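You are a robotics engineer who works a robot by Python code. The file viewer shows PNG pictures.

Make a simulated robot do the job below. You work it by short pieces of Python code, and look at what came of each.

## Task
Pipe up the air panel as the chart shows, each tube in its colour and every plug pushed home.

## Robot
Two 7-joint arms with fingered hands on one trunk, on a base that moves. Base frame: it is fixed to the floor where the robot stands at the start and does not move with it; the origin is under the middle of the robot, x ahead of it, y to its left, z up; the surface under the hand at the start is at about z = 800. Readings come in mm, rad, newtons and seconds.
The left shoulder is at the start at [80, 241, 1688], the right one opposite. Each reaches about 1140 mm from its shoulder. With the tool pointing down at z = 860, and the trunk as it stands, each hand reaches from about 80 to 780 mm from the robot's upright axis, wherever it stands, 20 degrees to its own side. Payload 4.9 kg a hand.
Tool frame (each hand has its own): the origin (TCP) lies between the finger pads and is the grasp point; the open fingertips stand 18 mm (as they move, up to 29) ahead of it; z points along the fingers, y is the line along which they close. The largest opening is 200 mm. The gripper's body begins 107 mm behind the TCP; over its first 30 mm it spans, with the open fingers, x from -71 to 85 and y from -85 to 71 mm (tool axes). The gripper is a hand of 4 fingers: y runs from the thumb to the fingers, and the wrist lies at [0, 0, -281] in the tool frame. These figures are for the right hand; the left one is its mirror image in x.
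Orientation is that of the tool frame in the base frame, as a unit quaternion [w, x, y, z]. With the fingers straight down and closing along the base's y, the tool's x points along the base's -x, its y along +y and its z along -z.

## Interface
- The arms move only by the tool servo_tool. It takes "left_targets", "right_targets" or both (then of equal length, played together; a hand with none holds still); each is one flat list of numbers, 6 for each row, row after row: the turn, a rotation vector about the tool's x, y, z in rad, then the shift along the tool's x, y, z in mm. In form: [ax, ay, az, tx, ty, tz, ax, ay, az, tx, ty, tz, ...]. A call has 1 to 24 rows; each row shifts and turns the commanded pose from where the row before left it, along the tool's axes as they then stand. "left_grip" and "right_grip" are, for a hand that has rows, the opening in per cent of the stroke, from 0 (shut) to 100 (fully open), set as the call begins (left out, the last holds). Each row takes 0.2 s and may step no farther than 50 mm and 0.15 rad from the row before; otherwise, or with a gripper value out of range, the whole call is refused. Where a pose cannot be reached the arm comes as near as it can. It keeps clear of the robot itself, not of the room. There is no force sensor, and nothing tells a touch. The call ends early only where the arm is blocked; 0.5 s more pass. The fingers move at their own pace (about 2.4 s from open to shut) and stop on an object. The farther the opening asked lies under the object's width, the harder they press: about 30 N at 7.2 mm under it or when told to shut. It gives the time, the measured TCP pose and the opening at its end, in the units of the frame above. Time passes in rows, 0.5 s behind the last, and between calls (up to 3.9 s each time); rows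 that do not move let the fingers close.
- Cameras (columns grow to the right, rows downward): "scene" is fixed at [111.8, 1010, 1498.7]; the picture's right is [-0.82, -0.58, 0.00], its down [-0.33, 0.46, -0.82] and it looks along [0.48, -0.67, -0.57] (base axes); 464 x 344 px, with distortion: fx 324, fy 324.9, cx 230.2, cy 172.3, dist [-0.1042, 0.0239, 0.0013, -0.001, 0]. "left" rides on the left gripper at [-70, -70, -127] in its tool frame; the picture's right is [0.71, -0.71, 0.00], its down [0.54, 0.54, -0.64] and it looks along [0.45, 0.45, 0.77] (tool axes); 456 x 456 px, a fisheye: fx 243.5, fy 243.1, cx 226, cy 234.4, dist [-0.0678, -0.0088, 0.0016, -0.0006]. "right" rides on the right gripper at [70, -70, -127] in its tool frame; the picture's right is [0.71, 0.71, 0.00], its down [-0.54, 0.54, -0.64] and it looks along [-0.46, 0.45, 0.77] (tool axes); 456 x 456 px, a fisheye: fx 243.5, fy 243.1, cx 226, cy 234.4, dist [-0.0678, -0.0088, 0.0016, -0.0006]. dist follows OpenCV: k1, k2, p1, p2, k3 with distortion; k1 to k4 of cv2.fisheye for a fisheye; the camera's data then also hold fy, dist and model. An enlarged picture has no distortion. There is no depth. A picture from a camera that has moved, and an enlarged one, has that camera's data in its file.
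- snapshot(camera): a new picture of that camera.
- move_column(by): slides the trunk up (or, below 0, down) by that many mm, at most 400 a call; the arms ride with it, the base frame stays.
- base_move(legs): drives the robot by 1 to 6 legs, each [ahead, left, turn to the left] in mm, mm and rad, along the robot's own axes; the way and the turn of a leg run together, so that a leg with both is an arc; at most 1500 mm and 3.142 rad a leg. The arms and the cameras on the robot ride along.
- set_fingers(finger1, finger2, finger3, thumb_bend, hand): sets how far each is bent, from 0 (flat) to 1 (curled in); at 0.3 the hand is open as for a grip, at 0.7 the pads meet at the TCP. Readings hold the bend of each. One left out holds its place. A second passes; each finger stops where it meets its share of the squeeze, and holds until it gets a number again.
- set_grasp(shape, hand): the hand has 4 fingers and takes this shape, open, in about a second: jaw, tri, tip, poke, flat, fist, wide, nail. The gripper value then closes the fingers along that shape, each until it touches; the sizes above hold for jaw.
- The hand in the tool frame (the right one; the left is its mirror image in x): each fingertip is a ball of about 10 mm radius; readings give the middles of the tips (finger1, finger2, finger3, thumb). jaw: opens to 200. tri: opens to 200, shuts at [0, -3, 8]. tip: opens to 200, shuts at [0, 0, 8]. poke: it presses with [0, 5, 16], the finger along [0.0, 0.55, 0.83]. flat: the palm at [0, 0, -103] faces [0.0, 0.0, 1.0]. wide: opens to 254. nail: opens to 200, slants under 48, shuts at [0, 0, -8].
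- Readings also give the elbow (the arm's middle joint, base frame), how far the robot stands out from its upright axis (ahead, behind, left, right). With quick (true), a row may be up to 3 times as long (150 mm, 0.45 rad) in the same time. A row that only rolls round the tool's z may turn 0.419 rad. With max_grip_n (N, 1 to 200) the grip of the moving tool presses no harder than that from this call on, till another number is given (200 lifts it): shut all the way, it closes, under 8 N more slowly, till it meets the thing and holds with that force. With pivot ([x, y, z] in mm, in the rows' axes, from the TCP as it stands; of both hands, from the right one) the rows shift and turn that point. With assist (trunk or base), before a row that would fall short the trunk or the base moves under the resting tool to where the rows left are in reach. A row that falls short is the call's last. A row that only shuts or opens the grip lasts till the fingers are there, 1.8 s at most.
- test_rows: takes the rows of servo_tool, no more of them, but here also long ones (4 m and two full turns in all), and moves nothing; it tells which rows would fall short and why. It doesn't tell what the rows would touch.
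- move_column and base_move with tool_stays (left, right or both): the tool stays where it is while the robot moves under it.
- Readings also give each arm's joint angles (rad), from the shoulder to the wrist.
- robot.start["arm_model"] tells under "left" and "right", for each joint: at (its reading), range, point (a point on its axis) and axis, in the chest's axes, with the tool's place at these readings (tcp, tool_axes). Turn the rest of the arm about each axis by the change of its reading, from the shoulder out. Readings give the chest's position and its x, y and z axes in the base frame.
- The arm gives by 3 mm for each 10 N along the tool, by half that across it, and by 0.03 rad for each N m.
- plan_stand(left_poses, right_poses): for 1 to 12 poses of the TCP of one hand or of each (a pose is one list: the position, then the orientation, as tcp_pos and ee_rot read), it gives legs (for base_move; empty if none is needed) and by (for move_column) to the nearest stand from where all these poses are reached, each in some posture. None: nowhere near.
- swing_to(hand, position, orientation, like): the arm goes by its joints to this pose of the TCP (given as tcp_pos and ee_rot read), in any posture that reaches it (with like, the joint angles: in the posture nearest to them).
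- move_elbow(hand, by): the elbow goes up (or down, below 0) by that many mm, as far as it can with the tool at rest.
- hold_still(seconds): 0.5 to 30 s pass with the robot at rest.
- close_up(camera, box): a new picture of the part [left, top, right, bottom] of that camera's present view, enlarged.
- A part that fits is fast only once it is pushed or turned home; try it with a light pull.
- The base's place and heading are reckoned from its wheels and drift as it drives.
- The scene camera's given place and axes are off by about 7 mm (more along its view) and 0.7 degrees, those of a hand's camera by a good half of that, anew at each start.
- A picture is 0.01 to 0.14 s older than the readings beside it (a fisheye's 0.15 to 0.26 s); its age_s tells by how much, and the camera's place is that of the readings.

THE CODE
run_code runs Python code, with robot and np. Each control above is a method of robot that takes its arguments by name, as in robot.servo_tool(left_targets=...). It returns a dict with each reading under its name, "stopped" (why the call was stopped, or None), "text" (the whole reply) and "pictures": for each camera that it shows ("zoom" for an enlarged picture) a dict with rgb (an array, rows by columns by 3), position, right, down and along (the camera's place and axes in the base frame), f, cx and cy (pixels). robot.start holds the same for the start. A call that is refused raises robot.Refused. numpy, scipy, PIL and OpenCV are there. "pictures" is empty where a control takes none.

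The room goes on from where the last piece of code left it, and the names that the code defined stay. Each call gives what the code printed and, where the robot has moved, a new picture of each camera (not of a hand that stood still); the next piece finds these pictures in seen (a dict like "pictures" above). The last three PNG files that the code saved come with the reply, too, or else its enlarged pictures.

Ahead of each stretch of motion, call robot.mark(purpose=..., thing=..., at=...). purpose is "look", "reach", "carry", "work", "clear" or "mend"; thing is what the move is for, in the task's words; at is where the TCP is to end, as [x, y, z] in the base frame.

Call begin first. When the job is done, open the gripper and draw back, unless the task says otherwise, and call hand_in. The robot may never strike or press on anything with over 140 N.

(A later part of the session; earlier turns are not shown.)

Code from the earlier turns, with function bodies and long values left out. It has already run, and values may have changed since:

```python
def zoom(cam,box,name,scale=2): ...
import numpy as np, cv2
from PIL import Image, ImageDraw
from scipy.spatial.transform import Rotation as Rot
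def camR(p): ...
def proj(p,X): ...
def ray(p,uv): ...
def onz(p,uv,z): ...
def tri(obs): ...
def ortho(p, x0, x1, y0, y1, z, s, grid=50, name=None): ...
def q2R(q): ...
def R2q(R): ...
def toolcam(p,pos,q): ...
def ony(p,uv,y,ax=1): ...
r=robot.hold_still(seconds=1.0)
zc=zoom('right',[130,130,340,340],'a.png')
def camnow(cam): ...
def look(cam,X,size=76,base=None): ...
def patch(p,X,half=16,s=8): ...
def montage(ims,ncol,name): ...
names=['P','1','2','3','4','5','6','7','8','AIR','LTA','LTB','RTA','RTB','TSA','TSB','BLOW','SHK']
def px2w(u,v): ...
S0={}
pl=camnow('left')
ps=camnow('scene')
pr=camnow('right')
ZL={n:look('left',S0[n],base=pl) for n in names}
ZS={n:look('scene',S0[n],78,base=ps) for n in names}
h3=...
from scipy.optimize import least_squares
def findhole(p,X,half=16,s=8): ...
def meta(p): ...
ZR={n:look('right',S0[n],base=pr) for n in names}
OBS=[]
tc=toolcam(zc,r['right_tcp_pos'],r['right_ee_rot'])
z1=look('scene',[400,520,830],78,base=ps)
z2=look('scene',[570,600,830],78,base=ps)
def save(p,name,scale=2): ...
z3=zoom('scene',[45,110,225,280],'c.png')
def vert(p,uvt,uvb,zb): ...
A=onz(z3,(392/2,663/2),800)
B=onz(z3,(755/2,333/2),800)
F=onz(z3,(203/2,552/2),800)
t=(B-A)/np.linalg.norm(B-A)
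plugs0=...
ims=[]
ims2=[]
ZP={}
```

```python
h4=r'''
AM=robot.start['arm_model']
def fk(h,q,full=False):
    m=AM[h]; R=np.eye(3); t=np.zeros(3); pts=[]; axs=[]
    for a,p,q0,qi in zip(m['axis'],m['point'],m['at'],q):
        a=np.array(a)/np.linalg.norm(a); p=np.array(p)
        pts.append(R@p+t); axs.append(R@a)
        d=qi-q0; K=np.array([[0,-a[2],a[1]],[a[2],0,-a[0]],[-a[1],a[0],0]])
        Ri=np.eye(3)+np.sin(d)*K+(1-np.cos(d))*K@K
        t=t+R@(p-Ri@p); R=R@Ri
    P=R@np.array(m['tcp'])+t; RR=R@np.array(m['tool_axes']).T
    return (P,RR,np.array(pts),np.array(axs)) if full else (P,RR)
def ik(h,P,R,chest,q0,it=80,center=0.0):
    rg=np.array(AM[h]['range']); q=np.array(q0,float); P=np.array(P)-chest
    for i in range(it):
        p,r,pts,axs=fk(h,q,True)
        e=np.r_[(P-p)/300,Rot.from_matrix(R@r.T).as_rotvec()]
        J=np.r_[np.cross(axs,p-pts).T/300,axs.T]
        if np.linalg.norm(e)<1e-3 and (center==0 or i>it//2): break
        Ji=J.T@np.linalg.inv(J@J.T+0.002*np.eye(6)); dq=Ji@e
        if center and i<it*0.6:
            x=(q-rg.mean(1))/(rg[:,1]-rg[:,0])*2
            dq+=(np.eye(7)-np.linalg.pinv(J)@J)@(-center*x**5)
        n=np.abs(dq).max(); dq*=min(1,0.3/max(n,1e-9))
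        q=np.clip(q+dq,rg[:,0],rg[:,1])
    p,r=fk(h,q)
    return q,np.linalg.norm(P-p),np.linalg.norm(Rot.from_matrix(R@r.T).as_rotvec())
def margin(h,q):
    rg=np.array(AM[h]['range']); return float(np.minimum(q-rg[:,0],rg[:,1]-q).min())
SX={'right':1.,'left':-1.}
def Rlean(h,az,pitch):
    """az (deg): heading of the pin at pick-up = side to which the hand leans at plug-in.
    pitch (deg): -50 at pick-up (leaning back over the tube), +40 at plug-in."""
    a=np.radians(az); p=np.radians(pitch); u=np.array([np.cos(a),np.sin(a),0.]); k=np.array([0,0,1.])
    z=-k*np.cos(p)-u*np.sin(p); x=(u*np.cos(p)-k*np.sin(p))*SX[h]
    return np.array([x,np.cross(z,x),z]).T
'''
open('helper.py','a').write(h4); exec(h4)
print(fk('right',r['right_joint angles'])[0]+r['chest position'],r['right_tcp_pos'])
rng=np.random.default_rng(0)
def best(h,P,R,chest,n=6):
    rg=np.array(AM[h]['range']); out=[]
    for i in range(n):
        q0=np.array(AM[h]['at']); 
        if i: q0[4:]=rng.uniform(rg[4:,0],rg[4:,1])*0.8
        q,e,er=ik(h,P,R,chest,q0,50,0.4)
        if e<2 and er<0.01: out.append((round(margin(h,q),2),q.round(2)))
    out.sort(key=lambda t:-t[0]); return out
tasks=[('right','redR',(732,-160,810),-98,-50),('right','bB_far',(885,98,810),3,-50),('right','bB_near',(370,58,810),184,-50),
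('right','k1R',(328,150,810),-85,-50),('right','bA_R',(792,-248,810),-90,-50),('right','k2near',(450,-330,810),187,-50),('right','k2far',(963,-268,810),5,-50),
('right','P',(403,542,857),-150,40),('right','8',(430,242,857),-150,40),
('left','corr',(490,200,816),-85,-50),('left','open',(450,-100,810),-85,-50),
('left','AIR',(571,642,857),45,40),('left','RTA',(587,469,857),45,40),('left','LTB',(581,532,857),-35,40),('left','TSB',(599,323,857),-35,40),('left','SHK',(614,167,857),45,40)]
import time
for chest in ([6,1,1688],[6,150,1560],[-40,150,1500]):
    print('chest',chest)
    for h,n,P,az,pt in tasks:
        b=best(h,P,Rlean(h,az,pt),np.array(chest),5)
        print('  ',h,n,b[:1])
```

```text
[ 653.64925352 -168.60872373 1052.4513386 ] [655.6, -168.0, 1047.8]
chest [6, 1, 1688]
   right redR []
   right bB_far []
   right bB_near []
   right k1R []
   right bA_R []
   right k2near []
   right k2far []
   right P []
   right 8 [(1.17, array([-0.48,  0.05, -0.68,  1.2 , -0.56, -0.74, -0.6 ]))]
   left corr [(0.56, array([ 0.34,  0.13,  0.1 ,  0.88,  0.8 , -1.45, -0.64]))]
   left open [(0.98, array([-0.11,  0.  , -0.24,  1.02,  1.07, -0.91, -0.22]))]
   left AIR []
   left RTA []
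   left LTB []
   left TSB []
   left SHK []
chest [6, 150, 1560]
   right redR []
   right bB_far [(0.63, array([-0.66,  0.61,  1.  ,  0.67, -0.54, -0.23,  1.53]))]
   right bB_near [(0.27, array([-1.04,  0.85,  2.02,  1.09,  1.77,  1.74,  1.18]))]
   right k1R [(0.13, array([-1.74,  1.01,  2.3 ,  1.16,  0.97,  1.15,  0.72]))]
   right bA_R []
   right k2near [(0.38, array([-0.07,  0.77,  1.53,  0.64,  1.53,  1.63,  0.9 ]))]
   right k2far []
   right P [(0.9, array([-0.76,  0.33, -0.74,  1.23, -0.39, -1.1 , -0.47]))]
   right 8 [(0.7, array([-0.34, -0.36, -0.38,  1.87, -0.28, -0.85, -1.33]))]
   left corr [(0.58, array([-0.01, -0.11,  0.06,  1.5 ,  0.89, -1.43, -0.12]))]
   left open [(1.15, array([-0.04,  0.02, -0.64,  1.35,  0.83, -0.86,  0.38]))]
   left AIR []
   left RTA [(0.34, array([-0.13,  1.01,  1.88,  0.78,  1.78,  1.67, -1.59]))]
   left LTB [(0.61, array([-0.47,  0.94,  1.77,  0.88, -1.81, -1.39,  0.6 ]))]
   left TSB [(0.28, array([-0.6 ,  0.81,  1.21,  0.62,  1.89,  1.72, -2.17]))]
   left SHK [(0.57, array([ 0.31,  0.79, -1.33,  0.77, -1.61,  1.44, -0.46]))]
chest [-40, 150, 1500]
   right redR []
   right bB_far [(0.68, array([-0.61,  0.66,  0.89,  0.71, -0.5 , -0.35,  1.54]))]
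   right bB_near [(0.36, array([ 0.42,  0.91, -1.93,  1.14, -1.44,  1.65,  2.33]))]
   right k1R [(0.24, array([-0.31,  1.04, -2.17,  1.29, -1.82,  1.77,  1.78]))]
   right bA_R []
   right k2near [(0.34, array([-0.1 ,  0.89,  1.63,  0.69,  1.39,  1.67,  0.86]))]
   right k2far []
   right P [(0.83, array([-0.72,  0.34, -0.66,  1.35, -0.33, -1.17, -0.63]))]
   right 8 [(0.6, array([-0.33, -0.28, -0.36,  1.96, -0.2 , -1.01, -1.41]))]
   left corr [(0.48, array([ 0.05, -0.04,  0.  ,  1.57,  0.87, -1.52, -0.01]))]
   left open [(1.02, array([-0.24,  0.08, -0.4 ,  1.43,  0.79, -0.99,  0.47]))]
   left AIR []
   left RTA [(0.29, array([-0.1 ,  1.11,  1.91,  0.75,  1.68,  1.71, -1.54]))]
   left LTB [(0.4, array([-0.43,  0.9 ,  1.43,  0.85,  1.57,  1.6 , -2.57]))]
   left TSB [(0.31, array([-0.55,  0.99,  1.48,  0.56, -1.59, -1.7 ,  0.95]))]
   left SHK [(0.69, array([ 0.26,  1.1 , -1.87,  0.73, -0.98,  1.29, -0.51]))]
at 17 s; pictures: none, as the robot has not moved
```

```python
t0=time.time()
for chest in ([6,1,1400],[-5,130,1400],[-15,250,1400],[-5,130,1280],[-15,250,1500]):
    print('chest',chest)
    s=''
    for h,n,P,az,pt in tasks:
        b=best(h,P,Rlean(h,az,pt),np.array(chest),5)
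        s+=f"{n}:{b[0][0] if b else None}  "
    print(s)
print(time.time()-t0)
```

```text
chest [6, 1, 1400]
redR:0.45  bB_far:0.99  bB_near:0.34  k1R:0.23  bA_R:0.55  k2near:0.2  k2far:1.01  P:0.7  8:0.6  corr:0.13  open:0.62  AIR:None  RTA:0.33  LTB:0.35  TSB:0.3  SHK:0.3  
chest [-5, 130, 1400]
redR:0.22  bB_far:1.18  bB_near:0.46  k1R:0.27  bA_R:0.67  k2near:0.2  k2far:0.85  P:0.63  8:0.38  corr:0.31  open:0.78  AIR:0.29  RTA:0.23  LTB:0.38  TSB:0.32  SHK:0.54  
chest [-15, 250, 1400]
redR:0.69  bB_far:1.24  bB_near:0.34  k1R:None  bA_R:0.53  k2near:0.22  k2far:0.45  P:0.61  8:0.24  corr:0.51  open:1.0  AIR:0.51  RTA:0.21  LTB:0.35  TSB:0.24  SHK:0.64  
chest [-5, 130, 1280]
redR:0.02  bB_far:0.99  bB_near:0.37  k1R:None  bA_R:0.92  k2near:0.28  k2far:1.07  P:0.36  8:0.18  corr:0.11  open:0.55  AIR:0.27  RTA:0.33  LTB:0.42  TSB:0.31  SHK:0.7  
chest [-15, 250, 1500]
redR:None  bB_far:0.93  bB_near:0.38  k1R:0.27  bA_R:None  k2near:0.19  k2far:None  P:0.83  8:0.47  corr:0.72  open:1.24  AIR:0.29  RTA:0.46  LTB:0.31  TSB:0.2  SHK:0.54  
20.62467122077942
at 17 s; pictures: none, as the robot has not moved
```

```python
h5=r'''
PL=dict(pin=13.0,rp=3.5,body=26.0,rb=7.0,col=7.5,rc=4.5)
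def basis(d):
    a=np.cross(d,[0.3,0.5,0.81]); a/=np.linalg.norm(a); return a,np.cross(d,a)
def plug_samples(p,c,d,PL=PL):
    """contour samples as (s, r, radial unit vector, tangent, kind)"""
    cyl=[(0,PL['pin']-1,PL['rp']),(-PL['body'],0,PL['rb']),(-PL['body']-PL['col'],-PL['body'],PL['rc'])]
    o=p['position']; S=[]
    v=o-c; vp=v-d*(v@d); D=np.linalg.norm(vp); e1=vp/D; e2=np.cross(d,e1)
    for k,(s0,s1,r) in enumerate(cyl):
        for sg in(1,-1):
            n=e1*r/D+sg*e2*np.sqrt(1-(r/D)**2)
            for s in np.arange(s0+1,s1-0.5,1.0): S.append((s,r,n,d,k))
    for k,(s,r,na) in enumerate([(-0.2,PL['rb']-0.2,1),(-PL['body']+0.2,PL['rb']-0.2,-1),(PL['pin']-0.5,PL['rp']-0.7,1),(-PL['body']-PL['col']+0.2,PL['rc']-0.2,-1)]):
        facing=na*((o-c-d*s)@d)>0
        for a in np.arange(0,2*np.pi,1.0/r*(0.7 if k==2 else 1)):
            n=e1*np.cos(a)+e2*np.sin(a)
            if abs(np.cos(a))<0.35: continue
            if (np.cos(a)<0)==facing: S.append((s,r,n,np.cross(d,n),3+k))
    out=[]
    for s,r,n,t,k in S:
        X=c+d*s+n*r; w=o-X; w/=np.linalg.norm(w); Y=X-c+np.outer(np.arange(1.5,40,1.),w)
        ss=Y@d; rr=np.linalg.norm(Y-np.outer(ss,d),axis=1)
        if any(((ss>a)&(ss<b)&(rr<r_-0.3)).any() for a,b,r_ in cyl): continue
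        out.append((s,r,n,t,k))
    return out
def fit_plug(views,c,d,prior=None,steps=(3,2,1.2,0.8,0.6),PL=PL,masks=None,thr=4):
    c=np.array(c,float); d=np.array(d,float); d/=np.linalg.norm(d)
    G=[cv2.GaussianBlur(p['rgb'].astype(np.float32),(0,0),0.9) for p in views]
    for rngmm in steps:
        M=[]
        for vi,(p,g) in enumerate(zip(views,G)):
            S=plug_samples(p,c,d,PL)
            s=np.array([x[0] for x in S]); off=np.array([x[1]*x[2] for x in S]); T=np.array([x[3] for x in S]); kk=np.array([x[4] for x in S])
            X=c+np.outer(s,d)+off; U=proj(p,X); tt=proj(p,X+0.1*T)-U; tt/=np.linalg.norm(tt,axis=1)[:,None]+1e-9
            N=np.stack([-tt[:,1],tt[:,0]],1)
            w=ray(p,proj(p,c)); 
            ppm=1/np.maximum(1e-6,np.array([np.linalg.norm(ray(p,u+n)-ray(p,u)) for u,n in zip(U,N)])*np.linalg.norm(c-p['position']))
            ts=np.linspace(-1,1,41)*rngmm
            def samp(o):
                Q=(U[:,None]+N[:,None]*((ts[None]*ppm[:,None]+o)[...,None])).astype(np.float32)
                return cv2.remap(g,Q[...,0],Q[...,1],cv2.INTER_LINEAR,borderMode=cv2.BORDER_REPLICATE)
            A,B=samp(.7),samp(-.7)
            def feat(I):
                t=I.sum(-1,keepdims=True)+40; return np.concatenate([I/t*250,np.log(t)*35],-1)
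            gr=np.linalg.norm(feat(A)-feat(B),axis=-1)*np.exp(-0.7*(ts/rngmm)**2)
            j=gr.argmax(1); st=gr.max(1); H,W=g.shape[:2]
            ok=(j>0)&(j<40)&(st>thr)&(U[:,0]>2)&(U[:,1]>2)&(U[:,0]<W-3)&(U[:,1]<H-3)
            if masks is not None and masks[vi] is not None: ok&=masks[vi](X,s,kk)
            M.append((p,s[ok],off[ok],(U+N*(ts[j]*ppm)[:,None])[ok],N[ok],ppm[ok],np.minimum(st[ok]/15,1)))
        a,b=basis(d)
        def unp(x):
            R=Rot.from_rotvec(a*x[3]/20+b*x[4]/20).as_matrix(); return c+x[:3],R@d,R
        def res(x,pr=True):
            cc,dd,R=unp(x); out=[]
            for p,s,off,U,N,ppm,w in M:
                out.append((((proj(p,cc+np.outer(s,dd)+off@R.T)-U)*N).sum(1)/ppm*w)/0.25)
            if pr:
                out.append(x*0.05)
                if prior is not None: out.append(np.atleast_1d(prior(cc,dd)))
            return np.concatenate(out)
        nd=sum(len(m[1]) for m in M)
        def rho(x):
            e=res(x); k=max(1.0,rngmm*1.2); e[:nd]=np.sign(e[:nd])*k*np.sqrt(np.log1p((e[:nd]/k)**2)); return e
        x=least_squares(rho,np.zeros(5)+1e-4).x
        e=res(x,False)*0.25; c,d,_=unp(x)
    return c,d,(int((np.abs(e)<0.3).sum()),len(e),round(float(np.median(np.abs(e))),2))
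def draw_plug(p,c,d,scale=2,crop=None,extra=(),PL=PL,size=None):
    im=cv2.resize(p['rgb'],None,fx=scale,fy=scale,interpolation=cv2.INTER_CUBIC)
    for s,r,n,t,k in plug_samples(p,c,d,PL):
        u=(proj(p,c+d*s+n*r)+.5)*scale-.5; cv2.circle(im,(int(u[0]*16),int(u[1]*16)),14,(0,255,0),-1,cv2.LINE_AA,4)
    for X in extra:
        u=(proj(p,X)+.5)*scale-.5; cv2.circle(im,(int(u[0]*16),int(u[1]*16)),14,(255,0,255),-1,cv2.LINE_AA,4)
    if crop:
        u=(proj(p,c-d*6)*scale).astype(int); e=camR(p)[0]
        h=int(np.linalg.norm(proj(p,c+e*crop)-proj(p,c))*scale)
        im=cv2.copyMakeBorder(im,2*h,2*h,2*h,2*h,cv2.BORDER_CONSTANT); u=np.clip(u,-h,np.array(im.shape[1::-1])-3*h)+2*h
        im=im[u[1]-h:u[1]+h,u[0]-h:u[0]+h]
        if size: im=cv2.resize(im,(size,size),interpolation=cv2.INTER_AREA)
    return im
def dirv(az,el=0):
    a=np.radians(az);e=np.radians(el); return np.array([np.cos(a)*np.cos(e),np.sin(a)*np.cos(e),np.sin(e)])
def azel(d): return round(float(np.degrees(np.arctan2(d[1],d[0]))),1),round(float(np.degrees(np.arcsin(d[2]))),1)
def flat(z,w=10): return lambda c,d: [(c[2]-z)*w,d[2]*20*w]
'''
open('helper.py','a').write(h5); exec(h5)
init={'redR':((725.5,-169),-98,(721,-165),-98),'bA_R':((786.5,-256.5),-90,(779,-244),-90),'bB_near':((357,54),182,(358,72),182),'y1_near':((359.5,2),179,(361,22),179),'bC_near':((441,-53),180,(440,-34),180),'y2_near':((402,-238),192,(402,-215),192),'y2_far':((922,-95),14,(918,-82),14),'bC_far':((979,-28),10,(975,-12),10)}
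ims=[];FP={}
for n,(a,aa,b,bb) in init.items():
    for k,(xy,az) in enumerate(((a,aa),(b,bb))):
        p=ZP[n][k]
        c,d,q=fit_plug([p],[*xy,807],dirv(az),flat(807),steps=(5,3,2,1.2,0.8))
        FP[n,k]=(c,d); print(n,k,c.round(1),azel(d),q)
        ims.append(draw_plug(p,c,d,3,34,size=290))
montage(ims,4,'a.png')
```

```text
redR 0 [ 725.6 -167.7  807. ] (-99.5, -0.0) (116, 120, 0.08)
redR 1 [ 719.7 -161.6  807. ] (-101.4, 0.0) (85, 90, 0.09)
bA_R 0 [ 786.  -256.1  807. ] (-92.4, -0.0) (134, 140, 0.11)
bA_R 1 [ 778.4 -240.2  807. ] (-91.7, 0.1) (103, 113, 0.1)
bB_near 0 [359.6  54.2 807. ] (-176.1, -0.1) (124, 124, 0.06)
bB_near 1 [357.1  72.6 807. ] (-175.2, -0.2) (123, 132, 0.08)
y1_near 0 [363.3   2.7 807. ] (178.5, -0.2) (120, 120, 0.07)
y1_near 1 [360.7  22.7 807. ] (179.6, -0.1) (129, 133, 0.08)
bC_near 0 [443.5 -53.1 807. ] (179.4, -0.0) (118, 125, 0.07)
bC_near 1 [440.4 -35.5 807. ] (-171.0, -0.1) (110, 117, 0.12)
y2_near 0 [ 405.  -238.4  807. ] (-164.8, -0.2) (123, 123, 0.06)
y2_near 1 [ 401.1 -212.1  807. ] (-165.2, -0.1) (109, 109, 0.07)
y2_far 0 [916.2 -96.  807. ] (16.6, -0.1) (105, 105, 0.06)
y2_far 1 [918.5 -76.2 807. ] (16.4, -0.0) (81, 82, 0.06)
bC_far 0 [972.1 -27.  807. ] (9.1, 0.3) (114, 114, 0.05)
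bC_far 1 [976.  -13.3 807. ] (0.6, 0.0) (88, 91, 0.1)
at 17 s; pictures: a.png
```

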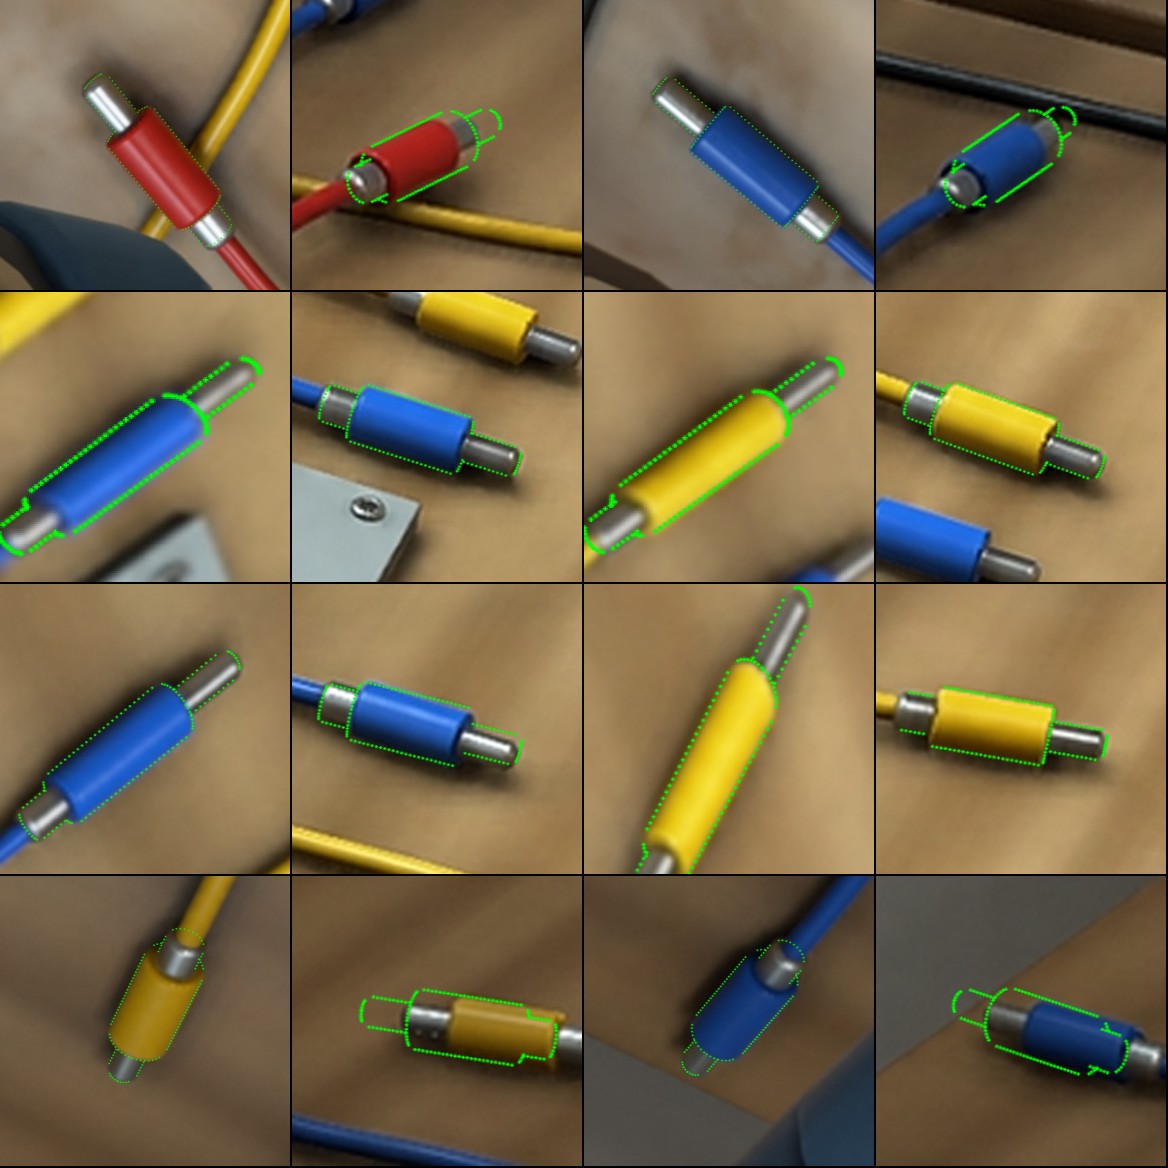

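```python
h6=r'''
from scipy.interpolate import PchipInterpolator
from scipy.spatial.transform import RotationSpline
def colmap(rgb,col):
    I=rgb.astype(np.float32); R_,G_,B_=I[...,0],I[...,1],I[...,2]; t=I.sum(-1)+20
    if col=='red': m=((R_-G_)/t-0.22)/0.08
    elif col=='blue': m=((B_-G_)/t-0.13)/0.04
    elif col=='yellow': m=((G_-B_)/t-0.23)/0.04
    else: m=np.minimum((200-t)/40,(0.07-np.abs(R_-B_)/t)/0.03)
    return np.clip(m,-1,1)
def coarse(p,c,az,col,rad=14,daz=20,st=1.0):
    g=cv2.GaussianBlur(p['rgb'].astype(np.float32),(0,0),1.5); t=g.sum(-1,keepdims=True)+40
    F=np.concatenate([g/t*250,np.log(t)*35],-1); gx=cv2.Sobel(F,-1,1,0)/8; gy=cv2.Sobel(F,-1,0,1)/8
    mag=np.sqrt((gx**2+gy**2).sum(-1)); mag=cv2.GaussianBlur(np.minimum(mag,np.percentile(mag,97))/np.percentile(mag,97),(0,0),1.0).astype(np.float32)
    cm=colmap(p['rgb'],col).astype(np.float32)
    o=np.arange(-rad,rad+.1,st); O=np.stack([*np.meshgrid(o,o),np.zeros((len(o),len(o)))],-1).reshape(-1,3); bst=(-9,)
    def sm(im,X):
        U=proj(p,O[:,None]+X[None]).astype(np.float32); return cv2.remap(im,U[...,0],U[...,1],cv2.INTER_LINEAR).mean(1)
    for a in np.arange(az-daz,az+daz+.1,4):
        d=dirv(a); S=plug_samples(p,np.array(c,float),d)[::2]; X=np.array([c+d*s+n*r for s,r,n,t_,k in S])
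        v=p['position']-c; e=np.cross(d,v); e/=np.linalg.norm(e)
        Xi=np.array([c+d*s+e*w for s in np.arange(-22,-1,3.) for w in(-5.5,0,5.5)])
        Xo=np.array([c+d*s+e*w for s in np.arange(-24,6,3.) for w in(-9.5,9.5)]+[c+d*s for s in (8,9,10,11,12)])
        sc=sm(mag,X)+0.6*sm(cm,Xi)-0.3*sm(cm,Xo); j=sc.argmax()
        if sc[j]>bst[0]: bst=(sc[j],c+O[j],d)
    return bst[1],bst[2],round(float(bst[0]),2)
ST={}
def upd(r):
    if 'left_tcp_pos' in r: ST.update({k:v for k,v in r.items() if k!='pictures'})
    return r
def pose(h): return np.array(ST[h+'_tcp_pos'],float),q2R(ST[h+'_ee_rot'])
def path(P0,R0,wps,n=None,v=40,w=0.12,ease=True):
    Ps=np.array([P0]+[np.array(a,float) for a,b in wps]); Rs=Rot.from_matrix([R0]+[b for a,b in wps])
    L=np.maximum(np.maximum(np.linalg.norm(np.diff(Ps,axis=0),axis=1)/v,(Rs[:-1].inv()*Rs[1:]).magnitude()/w),1e-3)
    T=np.r_[0,np.cumsum(L)]
    fp=PchipInterpolator(T,Ps); 
    from scipy.spatial.transform import Slerp
    fr=Slerp(T,Rs)
    fixed=n is not None
    n=n or max(1,int(np.ceil(T[-1]))+(1 if ease and T[-1]>1 else 0))
    while True:
        wt=np.ones(n)
        if ease and n>3: wt[0]=0.55; wt[-1]=0.4
        if ease and n>7: wt[-2]=0.8
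        s=np.clip(np.r_[0,np.cumsum(wt)]/wt.sum()*T[-1],0,T[-1])
        P=fp(s); R=fr(s)
        if fixed or (np.linalg.norm(np.diff(P,axis=0),axis=1).max()<49 and (R[:-1].inv()*R[1:]).magnitude().max()<0.148): break
        n+=1
    return P,R.as_matrix()
def torows(P,R):
    return [list(np.r_[Rot.from_matrix(R[i].T@R[i+1]).as_rotvec(),R[i].T@(P[i+1]-P[i])].astype(float)) for i in range(len(P)-1)]
def flatrows(rows): return [float(x) for r_ in rows for x in r_]
'''
open('helper.py','a').write(h6); exec(h6)
upd(r)
ims=[]
colof=lambda n:{'r':'red','b':'blue','y':'yellow','k':'black'}[n[0]]
for n,(a,aa,b,bb) in init.items():
    for k,(xy,az) in enumerate(((a,aa),(b,bb))):
        p=ZP[n][k]; z=812 if n=='redR' else 807
        c,d,sc=coarse(p,np.array([*xy,z]),az,colof(n))
        c,d,q=fit_plug([p],c,d,flat(z),steps=(2,1.2,0.8))
        FP[n,k]=(c,d); print(n,k,c.round(1),azel(d),sc,q)
        ims.append(draw_plug(p,c,d,3,34,size=290))
montage(ims,4,'a.png')
P,R=path(*pose('right'),[((740,-120,900),Rlean('right',-98,-50))])
t=robot.test_rows(right_targets=flatrows(torows(P,R)));print({k:v for k,v in t.items()})
```

```text
redR 0 [ 723.6 -169.   812. ] (-99.2, -0.1) 1.61 (111, 121, 0.09)
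redR 1 [ 717.3 -147.3  812. ] (-97.9, -0.4) 1.46 (108, 114, 0.1)
bA_R 0 [ 786.  -256.1  807. ] (-92.4, -0.0) 1.72 (135, 140, 0.1)
bA_R 1 [ 778.6 -234.1  807. ] (-91.0, -0.2) 1.72 (112, 113, 0.06)
bB_near 0 [360.3  54.1 807. ] (-174.9, -0.1) 1.72 (123, 123, 0.05)
bB_near 1 [357.2  72.7 807. ] (-175.3, -0.2) 1.72 (123, 132, 0.09)
y1_near 0 [363.4   2.3 807. ] (178.7, -0.2) 1.53 (121, 121, 0.07)
y1_near 1 [360.7  22.7 807. ] (179.7, -0.1) 1.61 (130, 133, 0.09)
bC_near 0 [443.5 -53.  807. ] (179.4, -0.0) 1.75 (119, 125, 0.06)
bC_near 1 [440.4 -35.3 807. ] (-171.9, -0.2) 1.64 (119, 130, 0.12)
y2_near 0 [ 404.9 -238.2  807. ] (-166.3, -0.2) 1.53 (116, 122, 0.06)
y2_near 1 [ 401.2 -212.2  807. ] (-164.6, -0.1) 1.63 (108, 108, 0.07)
y2_far 0 [916.2 -95.9 807. ] (16.8, -0.1) 1.7 (104, 104, 0.04)
y2_far 1 [908.8 -79.1 807. ] (14.5, -0.3) 1.32 (124, 126, 0.07)
bC_far 0 [972.1 -27.  807. ] (9.1, 0.3) 1.8 (113, 114, 0.05)
bC_far 1 [965.5 -13.8 807. ] (2.0, -0.3) 1.74 (120, 122, 0.12)
{'stopped': None, 'text': 'right hand would fall short: row 9, 10, 11, 12, 13, 14, 15 (row 9: the arm is stretched; short by 11.0 mm and 0.105 rad; the last pose is in reach with the trunk moved by -250.0 mm; with assist the robot looks for a place from which the rows are in reach)\nright fingertips at the last pose, as now bent (base frame): [[741.0, -113.0, 952.0], [693.0, -120.0, 895.0], [744.0, -93.0, 956.0], [764.0, -128.0, 897.0]]', 'right hand would fall short': 'row 9, 10, 11, 12, 13, 14, 15 (row 9: the arm is stretched; short by 11.0 mm and 0.105 rad; the last pose is in reach with the trunk moved by -250.0 mm; with assist the robot looks for a place from which the rows are in reach)', 'right fingertips at the last pose, as now bent (base frame)': [[741.0, -113.0, 952.0], [693.0, -120.0, 895.0],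 [744.0, -93.0, 956.0], [764.0, -128.0, 897.0]], 'pictures': {}}
at 17 s; pictures: scene, a.png
```

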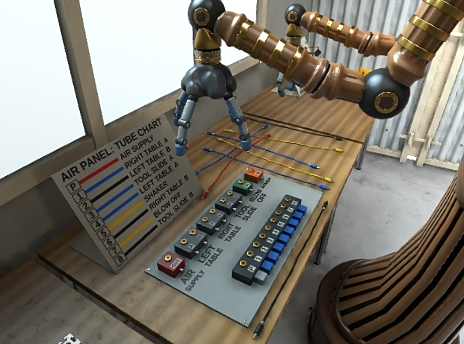

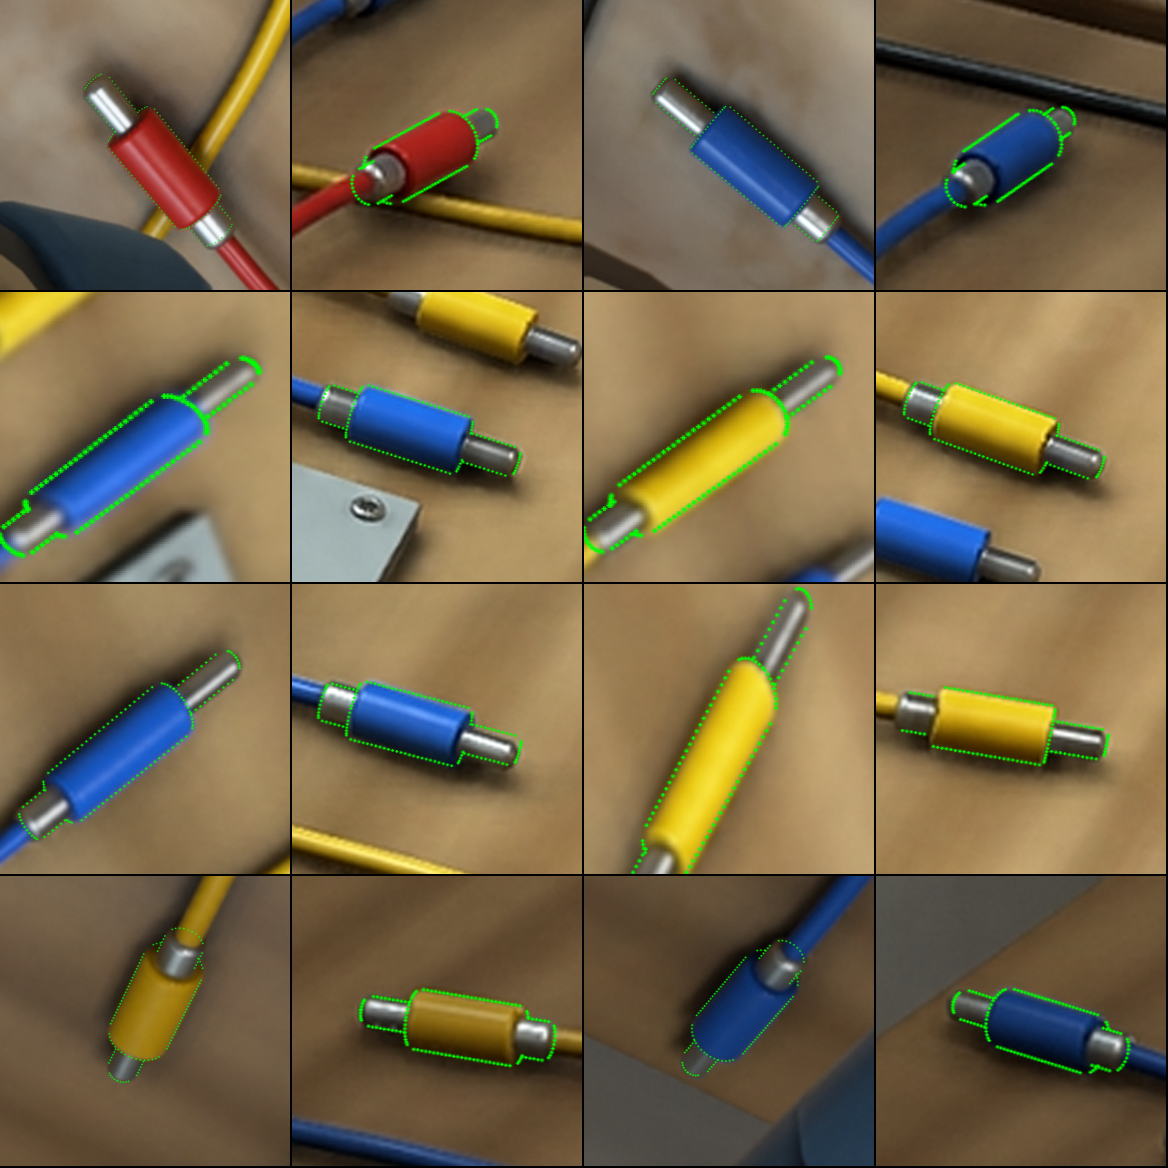

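```python
h7=r'''
OB=[]   # dicts: cam, m (camera data as given), uv, lm, stand, sig(rad)
CAL={'scene':np.zeros(6),'left':np.zeros(6),'right':np.zeros(6)}
LM={}; STAND={'cur':0}; SOFF={}
def corr(p,cam,x=None):
    x=CAL[cam] if x is None else x
    if 'raw' in p: p=dict(p); p.update(p['raw'])
    C=camR(p); U,_,V=np.linalg.svd(C); C=U@V
    t=dict(p); t['raw']={k:p[k] for k in('position','right','down','along')}
    t['position']=p['position']+x[:3]@C
    C2=Rot.from_rotvec(x[3:]/1000).as_matrix().T@C
    t['right'],t['down'],t['along']=C2; return t
def addobs(cam,p,lm,X,sig=0.3,stand=None):
    m=meta(p); uv=proj(p,X)
    if 'raw' in m: m.update(m.pop('raw'))
    C=camR(m); U,_,V=np.linalg.svd(C); C=U@V
    OB.append(dict(cam=cam,pos=m['position'],C=C,v=camR(m)@ray(m,uv),lm=lm,sig=sig,stand=STAND['cur'] if stand is None else stand,key=(cam,tuple(m['position']),tuple(m['along']))))
    LM.setdefault(lm,np.array(X,float))
def ba(verbose=True,pn=0.3,rn=0.8):
    lms=sorted({o['lm'] for o in OB}); li={n:i for i,n in enumerate(lms)}
    stands=sorted({o['stand'] for o in OB if o['cam']!='scene'}-{STAND['cur']}); cams=['scene','left','right']
    keys=sorted({o['key'] for o in OB if o['cam']!='scene'}); ki={k:i for i,k in enumerate(keys)}
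    x0=np.r_[np.concatenate([CAL[c] for c in cams]),SOFF.get('zt',800.),SOFF.get('zs',840.),np.zeros(3*len(stands)),np.zeros(6*len(keys)),np.concatenate([LM[n] for n in lms])]
    n0=20+3*len(stands); n1=n0+6*len(keys)
    ci=np.array([cams.index(o['cam']) for o in OB]); L=np.array([li[o['lm']] for o in OB]); POS=np.array([o['pos'] for o in OB]); C=np.array([o['C'] for o in OB]); V=np.array([o['v'] for o in OB]); SG=np.array([o['sig'] for o in OB])
    SI=np.array([stands.index(o['stand']) if (o['cam']!='scene' and o['stand'] in stands) else -1 for o in OB]); KI=np.array([ki.get(o['key'],-1) for o in OB])
    sk=np.array([n in names for n in lms]); tb=np.array([n.startswith('T:') for n in lms])
    man=[li[n] for n in names[:9] if n in li]; con=[li[n] for n in names[9:] if n in li]
    def raw(x):
        X=x[n1:].reshape(-1,3)[L].copy(); so=np.r_[x[20:n0],0,0,0].reshape(-1,3)[SI]
        a=so[:,2]/1000; X[:,0],X[:,1]=X[:,0]*np.cos(a)-X[:,1]*np.sin(a)+so[:,0],X[:,0]*np.sin(a)+X[:,1]*np.cos(a)+so[:,1]
        cal=x[:18].reshape(3,6)[ci]+np.r_[x[n0:n1],np.zeros(6)].reshape(-1,6)[KI]
        Xc=np.einsum('nij,nj->ni',C,X-POS)-cal[:,:3]; Xc=Rot.from_rotvec(-cal[:,3:]/1000).apply(Xc)
        return np.cross(Xc,V)
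    def res(x):
        e=(raw(x)/SG[:,None]); en=np.linalg.norm(e,axis=1,keepdims=True)+1e-9; e=e/en*np.sqrt(2*2*(np.sqrt(1+en**2/2)-1))
        X=x[n1:].reshape(-1,3)
        return np.r_[e.ravel(),x[:6]/[5,5,7,8,8,8],x[6:12]/[2.5,2.5,2.5,4.5,4.5,4.5],x[12:18]/[2.5,2.5,2.5,4.5,4.5,4.5],(x[18]-800)/10,(x[19]-x[18]-40.5)/1.5,x[20:n0]/8,
            (x[n0:n1].reshape(-1,6)/[pn,pn,pn,rn,rn,rn]).ravel(),(X[sk,2]-x[19])/0.05,(X[tb,2]-x[18]-7)/0.3,(np.diff(X[man,:2],2,axis=0)/0.05).ravel(),(x[n1:]-x0[n1:])/100]
    s=least_squares(res,x0,max_nfev=25); x=s.x
    for i,c in enumerate(cams): CAL[c]=x[6*i:6*i+6].copy()
    SOFF['zt'],SOFF['zs']=x[18],x[19]
    for n in lms: LM[n]=x[n1:].reshape(-1,3)[li[n]].copy()
    if verbose:
        sd=np.sqrt(np.diag(np.linalg.inv(s.jac.T@s.jac)))
        for i,c in enumerate(cams): print(c,CAL[c].round(1),'sd',sd[6*i:6*i+6].round(1))
        print('table',x[18].round(1),sd[18].round(1),'sock',x[19].round(1),'stands',x[20:n0].round(1))
        e=np.linalg.norm(raw(x),axis=1); print('res rms',np.sqrt((e**2).mean()).round(2),[(OB[i]['cam'],OB[i]['lm'],round(float(e[i]),1)) for i in np.argsort(-e)[:4]])
        print('pose dev',np.abs(x[n0:n1].reshape(-1,6)).max(0).round(2))
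'''
open('helper.py','a').write(h7); exec(h7)
for cam,m,n,Y in OBS: addobs(cam,m,n,Y,0.3 if cam!='right' else 0.6)
for n in init:
    for k,cam in enumerate(('right','scene')):
        c,d=FP[n,k]; addobs(cam,ZP[n][k],('U:' if n=='redR' else 'T:')+n,c-10*d,0.7)
ims=[]
for n,xy,az,cams in (('redL',(684,358),102,('left','scene')),('k1_L',(283,668),95,('left','scene')),('k1_R',(327,137),-85,('left','scene')),('bB_near',(356,58),184,('left',)),('y1_near',(358,3),180,('left',))):
    for cam in cams:
        X=np.array([*xy,807.]); p=look(cam,X,78)
        c,d,sc=coarse(p,X,az,colof(n),rad=18); c,d,q=fit_plug([p],c,d,flat(807),steps=(2,1.2,0.8))
        print(n,cam,c.round(1),azel(d),sc,q); ims.append(draw_plug(p,c,d,3,34,size=290))
        if sc>1.2: addobs(cam,p,'T:'+n,c-10*d,0.7)
montage(ims,4,'a.png')
ba()
for n in names: print(n,LM[n].round(1))
```

```text
redL left [682.  354.4 807. ] (105.8, -0.2) 1.69 (109, 122, 0.08)
redL scene [681.8 363.  807. ] (105.7, 0.1) 1.59 (110, 125, 0.13)
k1_L left [283.1 662.4 807. ] (95.2, -0.0) 1.34 (106, 115, 0.1)
k1_L scene [281.2 670.6 807. ] (95.1, -0.0) 1.55 (102, 126, 0.08)
k1_R left [329.9 139.9 807. ] (-88.7, -0.1) 0.8 (92, 92, 0.07)
k1_R scene [327.4 146.2 807. ] (-85.1, 0.1) 1.32 (79, 91, 0.12)
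bB_near left [358.4  58.7 807. ] (-175.1, -0.3) 1.78 (119, 121, 0.06)
y1_near left [361.2   7.2 807. ] (-180.0, -0.2) 1.62 (121, 124, 0.07)
scene [-1.8 -0.2 -0.2  4.   5.9 -8.5] sd [3.  2.4 4.8 1.  2.2 1.7]
left [ 0.5 -0.3 -1.8 -1.1  1.2 -1.7] sd [2.  1.9 1.8 2.2 2.2 2.3]
right [ 1.5 -0.8  1.   1.3  1.8 -0.3] sd [2.2 2.  1.9 2.7 2.2 2.3]
table 798.8 2.4 sock 843.8 stands []
res rms 0.17 [('left', 'T:k1_L', 0.6), ('scene', 'T:y1_near', 0.5), ('right', 'T:y1_near', 0.4), ('scene', 'T:k1_L', 0.4)]
pose dev [0.02 0.01 0.03 0.04 0.06 0.05]
P [398.7 538.7 843.8]
1 [402.2 500.8 843.8]
2 [405.6 463.  843.8]
3 [409.  425.2 843.8]
4 [412.5 387.4 843.8]
5 [415.9 349.5 843.8]
6 [419.3 311.7 843.8]
7 [422.8 273.9 843.8]
8 [426.2 236.1 843.8]
AIR [567.4 639.3 843.8]
LTA [573.7 570.5 843.8]
LTB [577.4 528.8 843.8]
RTA [583.1 466.  843.8]
RTB [586.9 424.3 843.8]
TSA [592.6 361.4 843.8]
TSB [596.4 319.7 843.8]
BLOW [603.1 246.1 843.8]
SHK [610.8 161.4 843.8]
at 17 s; pictures: a.png
```

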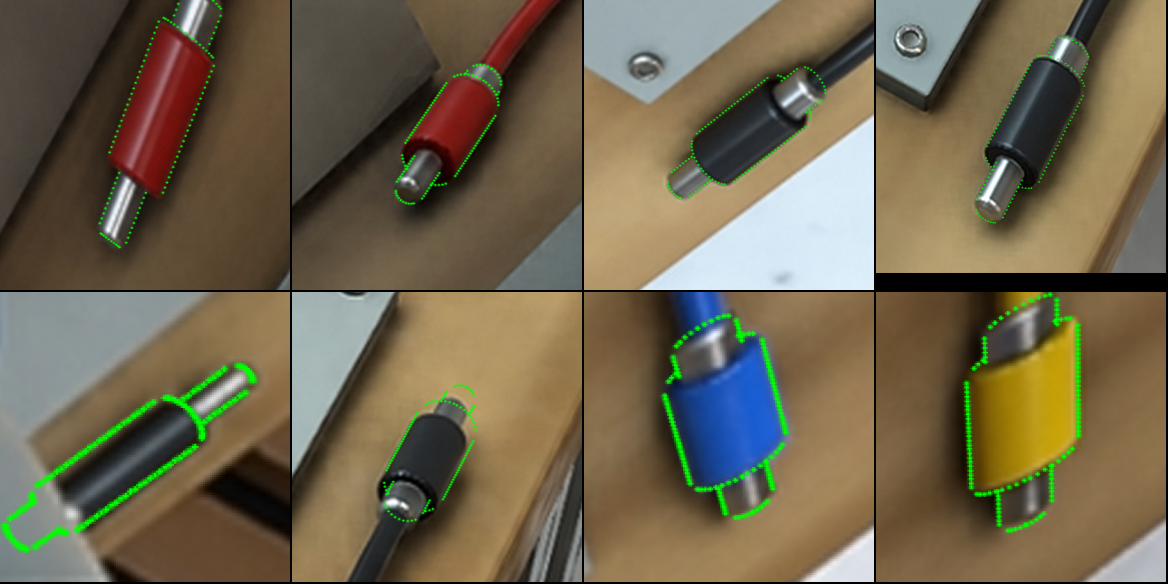

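```python
robot.mark(purpose='reach',thing='red tube (shape the left pinch, step to a stand that reaches tubes and panel)',at=[572,621,1118])
upd(robot.set_grasp(shape='poke',hand='left'))
upd(robot.hold_still(seconds=0.8))
print(ST['left_fingertips'])
upd(robot.set_fingers(finger2=0.55,thumb_bend=0.61,hand='left'))
r=upd(robot.base_move(legs=[[-12,190,0]],tool_stays='right'))
print(r['text'])
```

```text
[[-34.1, -0.1, -38.3], [-0.7, 33.4, -38.9], [34.1, -0.1, -38.2], [-0.5, -0.1, 8.1]]
time: 26.1
left_tcp_pos: [573.2, 619.2, 1119.8]
left_ee_rot: [0.0, 0.0, 1.0, -0.002]
left_gripper_width: 48.4
left_shape: fingers
left_bend: [0.75, 0.55, 0.75, 0.62]
left_fingertips: [[-34.1, -0.1, -38.3], [-0.3, 48.1, 8.5], [34.1, -0.1, -38.2], [-0.1, -30.3, 7.2]]
left_joint angles: [0.286, 0.236, 0.087, 1.778, -0.021, -2.012, 1.19]
left_elbow: [206.1, 475.1, 1262.6]
right_tcp_pos: [655.8, -168.4, 1047.8]
right_ee_rot: [-0.002, 0.0, 1.0, 0.001]
right_gripper_width: 46.7
right_shape: fingers
right_bend: [0.75, 0.55, 1.0, 0.63]
right_fingertips: [[34.0, -0.6, -38.7], [0.5, 46.8, 7.4], [25.9, 0.1, -58.1], [-0.8, -24.9, 5.8]]
right_joint angles: [0.234, 0.328, -0.047, 1.471, 0.016, -1.798, -1.758]
right_elbow: [248.0, -93.0, 1280.1]
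trunk travel left (down, up): [-706.0, 134.0]
robot x, y, heading: [-10.6, 187.9, -0.0]
stands out: [740.0, 300.0, 524.0, 452.0]
chest position: [-6.5, 190.3, 1688.2]
chest axes: [[1.0, 0.0003, -0.004], [-0.0003, 1.0, -0.0001], [0.004, 0.0001, 1.0]]
at 26 s; pictures: scene, left
```

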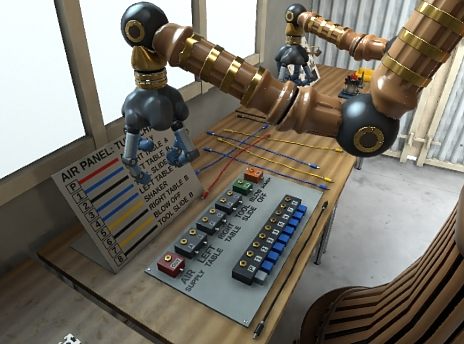

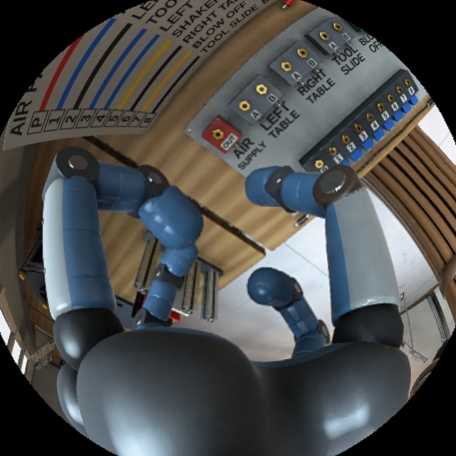

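```python
h8=r'''
FILLED=set(); TP={}
def cnow(cam): return corr(camnow(cam),cam)
def clook(cam,X,size=76,base=None):
    return corr(look(cam,X,size,base if base is not None else cnow(cam)),cam)
def inview(p,X,maxang=58):
    v=np.array(X)-p['position']; a=np.degrees(np.arccos(v@p['along']/np.linalg.norm(v))); u=proj(p,X); H,W=p['rgb'].shape[:2]
    return a<maxang and 8<u[0]<W-8 and 8<u[1]<H-8
def survey(cam,socks=True,plugs=True,minel=20,half=14,rad=8,show=None):
    b=cnow(cam); out=[]; ims=[]
    def el(X):
        v=b['position']-X; return np.degrees(np.arcsin(v[2]/np.linalg.norm(v)))
    if socks:
        for n in names:
            X=LM[n]
            if n in FILLED or not inview(b,X) or el(X)<minel: continue
            p=clook(cam,X,76 if np.linalg.norm(X-b['position'])>200 else 110,b); Y,c=findhole(p,X,half,8)
            if c>0.86: addobs(cam,p,n,Y,0.2+np.linalg.norm(X-b['position'])/2500); out.append((n,*(Y-X)[:2].round(1).tolist()))
    if plugs:
        for n,(lm,az) in TP.items():
            d=dirv(az); X=LM[lm]+10*d
            if not inview(b,X) or el(X)<minel: continue
            p=clook(cam,X-6*d,76 if np.linalg.norm(X-b['position'])>260 else 130,b)
            c,d,sc=coarse(p,X,az,colof(n),rad=rad,daz=4)
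            if sc<1.35: continue
            c,d,q=fit_plug([p],c,d,flat(X[2]),steps=(1.5,1,0.7)); ims.append(draw_plug(p,c,d,2,34,size=230))
            addobs(cam,p,lm,c-10*d,0.6); out.append((n,*(c-X)[:2].round(1).tolist()))
    if show and ims: montage(ims,5,show)
    print(cam,out)
'''
open('helper.py','a').write(h8); exec(h8)
for n,az in (('redR',-99),('bA_R',-92),('bB_near',-175),('y1_near',179.5),('bC_near',180),('y2_near',-165.5),('y2_far',15.5),('bC_far',7),('redL',105.7),('k1_L',95),('k1_R',-86)):
    TP[n]=(('U:' if n=='redR' else 'T:')+n,az)
STAND['cur']=1
survey('left',half=18); survey('right',half=18,show='a.png')
import re
src=open('helper.py').read().replace("(x[19]-x[18]-40.5)/1.5","(x[19]-x[18]-43)/4,(np.linalg.norm(X[li['8']]-X[li['P']])-304)/0.3"); open('helper.py','w').write(src)
exec(src[src.index('def ba('):src.index('FILLED=set()')])
ba()
for n in ['P','8','AIR','SHK','U:redR']: print(n,LM[n].round(1))
```

```text
left [('P', 1.8, 1.6), ('1', 1.8, 1.6), ('2', 1.6, 1.7), ('3', 1.6, 1.8), ('4', 1.6, 1.8), ('5', 1.8, 1.8), ('6', 1.7, 1.8), ('7', 1.6, 2.0), ('AIR', 1.5, 1.2), ('LTA', 1.2, 1.4), ('LTB', 1.3, 1.5), ('RTA', 1.3, 1.7)]
right [('8', 1.8, 1.6), ('redR', 1.0, 1.8), ('bA_R', 1.1, 1.8), ('bB_near', 2.2, 1.9), ('y1_near', 1.6, 1.3), ('bC_near', 1.4, 2.0), ('y2_far', 1.1, 1.8), ('bC_far', 0.9, 2.1)]
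scene [-3.4  0.4 -0.9  3.9  5.7 -8.8] sd [2.7 2.  2.3 1.  2.1 1.5]
left [ 0.4  0.3 -1.5 -0.5  1.9 -1.8] sd [1.8 1.9 1.8 2.  2.  2.1]
right [ 0.8 -1.1  0.6  1.5  2.6 -0.3] sd [2.  1.9 1.8 2.4 2.1 2.1]
table 798.3 1.8 sock 843.6 stands [-1.3 -1.7 -0. ]
res rms 0.17 [('scene', 'T:y1_near', 0.7), ('scene', 'T:bC_near', 0.5), ('left', 'T:k1_L', 0.4), ('right', 'T:bB_near', 0.4)]
pose dev [0.05 0.11 0.11 0.19 0.14 0.14]
P [399.6 540.3 843.6]
8 [427.1 237.6 843.6]
AIR [568.2 640.9 843.6]
SHK [611.8 163.  843.6]
U:redR [ 724.9 -156.5  809.6]
at 26 s; pictures: a.png
```

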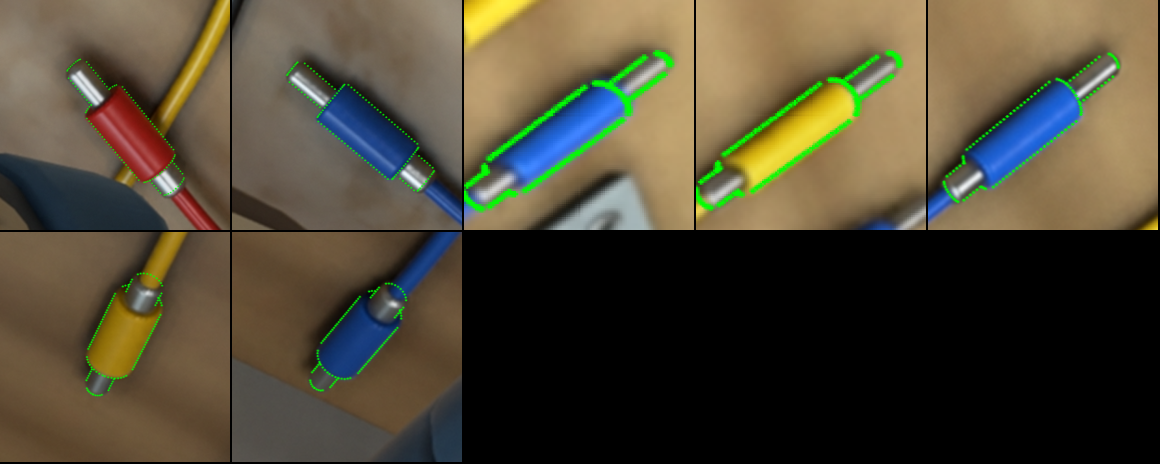

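```python
h9=r'''
def plan(**w):
    """w: hand -> list of (P,R); optional v,wr"""
    v=w.pop('v',40); wr=w.pop('wr',0.12); ease=w.pop('ease',True); n=w.pop('n',None)
    ps={h:path(*cpose(h),wp,n=n,v=v,w=wr,ease=ease) for h,wp in w.items()}
    n=max(len(p[0])-1 for p in ps.values())
    ps={h:(p if len(p[0])-1==n else path(*cpose(h),w[h],n=n,v=v,w=wr,ease=ease)) for h,p in ps.items()}
    return ps
CMD={}
def cpose(h): return CMD[h] if h in CMD else pose(h)
def test(ps):
    kw={}
    for h,(P,R) in ps.items():
        k=int(np.ceil((len(P)-1)/24)); idx=sorted(set(list(range(0,len(P),k))+[len(P)-1]))
        kw[h+'_targets']=flatrows(torows(P[idx],R[idx]))
    t=robot.test_rows(**kw); s='\n'.join(l for l in t['text'].split('\n') if 'fingertips at' not in l)
    return s
def run(ps,**kw):
    n=max(len(p[0])-1 for p in ps.values()); k=int(np.ceil(n/24)); m=int(np.ceil(n/k))
    for a in range(0,n,m):
        r=upd(robot.servo_tool(**{h+'_targets':flatrows(torows(P[a:a+m+1],R[a:a+m+1])) for h,(P,R) in ps.items()},**kw))
        bad=False
        for h,(P,R) in ps.items():
            j=min(a+m,n); p,rr=pose(h); e=p-P[j]; er=Rot.from_matrix(rr@R[j].T).as_rotvec()
            print(h,'at',p,'err',e.round(1),(er*1000).round(0),'q',ST[h+'_joint angles'],'t',ST['time'])
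            CMD[h]=(P[j],R[j])
        if r['stopped']:
            print('STOPPED',r['stopped']); 
            for h in ps: CMD.pop(h,None)
            return False
    return True
'''
open('helper.py','a').write(h9); exec(h9)
ps_=plan(right=[((727,-145,1120),Rlean('right',-99,-47))],left=[((520,620,1300),Rlean('left',-45,-40))])
print(len(ps_['right'][0]),test(ps_))
for h,(P,R) in ps_.items():
    q=np.array(ST[h+'_joint angles'])
    for p_,r_ in zip(P,R): q,e,er=ik(h,p_,r_,np.array(ST['chest position']),q,30)
    print(h,q.round(2),e,er)
```

```text
16 every row is in reach
right [ 0.16  0.66 -0.63  0.99 -0.37 -1.93 -2.76] 0.05458077187898264 0.0004123752671173226
left [ 1.3   0.23 -0.59  2.14  0.95 -2.01  0.65] 6.284601704565152 0.022392460833373155
at 26 s; pictures: scene
```

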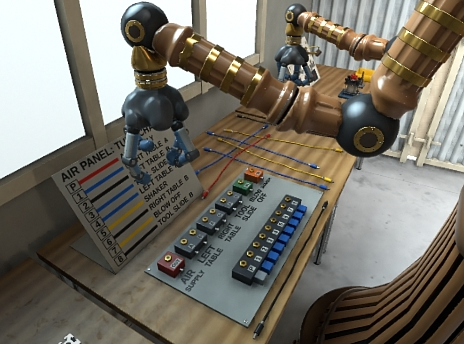

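```python
ps_=plan(right=[((727,-145,1120),Rlean('right',-99,-47))],left=[((560,620,1280),Rlean('left',-35,-45))])
s=test(ps_);print(s)
if 'every row' in s:
    robot.mark(purpose='reach',thing='red tube plug',at=[727,-145,880])
    upd(robot.set_fingers(finger2=0.61,thumb_bend=0.61,hand='right'))
    upd(robot.set_fingers(finger3=1.0,hand='left'))
    run(ps_)
    print(ST['text'])
    survey('left',half=16); survey('right',half=16,show='a.png')
```

```text
every row is in reach
right at [ 727.1 -143.4 1119.8] err [ 0.1  1.6 -0.2] [-4. -1.  0.] q [0.178, 0.644, -0.653, 1.04, -0.379, -1.95, -2.763] t 31.8
left at [ 559.9  619.8 1280.3] err [-0.1 -0.2  0.3] [ 6.  3. -1.] q [0.471, 0.131, 0.298, 2.136, 0.794, -1.939, 0.609] t 31.8
time: 31.8
left_tcp_pos: [559.9, 619.8, 1280.3]
left_ee_rot: [0.363, 0.279, 0.882, -0.113]
left_gripper_width: 48.5
left_shape: fingers
left_bend: [0.75, 0.55, 1.0, 0.62]
left_fingertips: [[-34.1, -0.1, -38.3], [-0.3, 48.1, 8.5], [-26.5, -1.0, -56.4], [-0.1, -30.3, 7.2]]
left_joint angles: [0.471, 0.131, 0.298, 2.136, 0.794, -1.939, 0.609]
left_elbow: [149.7, 484.0, 1249.1]
right_tcp_pos: [727.1, -143.4, 1119.8]
right_ee_rot: [-0.304, -0.595, 0.697, -0.261]
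right_gripper_width: 49.1
right_shape: fingers
right_bend: [0.75, 0.61, 1.0, 0.61]
right_fingertips: [[34.0, -0.6, -38.7], [0.2, 31.7, 7.7], [25.9, 0.1, -58.1], [0.4, -30.6, 6.1]]
right_joint angles: [0.178, 0.644, -0.653, 1.04, -0.379, -1.95, -2.763]
right_elbow: [365.7, -81.7, 1348.3]
left joints allow a turn about the tool's z of: [3.665, -2.443]
right joints allow a turn about the tool's z of: [5.934, -0.698]
trunk travel left (down, up): [-706.0, 134.0]
robot x, y, heading: [-10.5, 187.8, -0.0]
stands out: [840.0, 300.0, 607.0, 370.0]
chest position: [-5.4, 191.2, 1688.2]
chest axes: [[1.0, 0.0003, -0.0039], [-0.0003, 1.0, -0.0007], [0.0039, 0.0007, 1.0]]
left [('P', -0.1, -0.6), ('1', -0.2, -0.8), ('2', -0.3, -0.9), ('3', -0.5, -1.1), ('4', -0.7, -1.2), ('7', -0.9, -2.0), ('8', -1.4, -2.3), ('AIR', 0.8, -1.3), ('RTA', 0.0, -1.9), ('RTB', -0.2, -2.2), ('TSA', -0.3, -2.4), ('TSB', -0.6, -2.7), ('BLOW', -0.8, -3.3), ('bC_far', 1.2, -8.5), ('redL', 0.0, -3.6)]
right [('redR', 2.0, -1.0), ('bA_R', 2.0, -0.7), ('bC_near', 1.3, -1.0), ('y2_far', 2.5, -0.2), ('bC_far', 2.6, 0.0)]
at 32 s; pictures: scene, right, left, a.png
```

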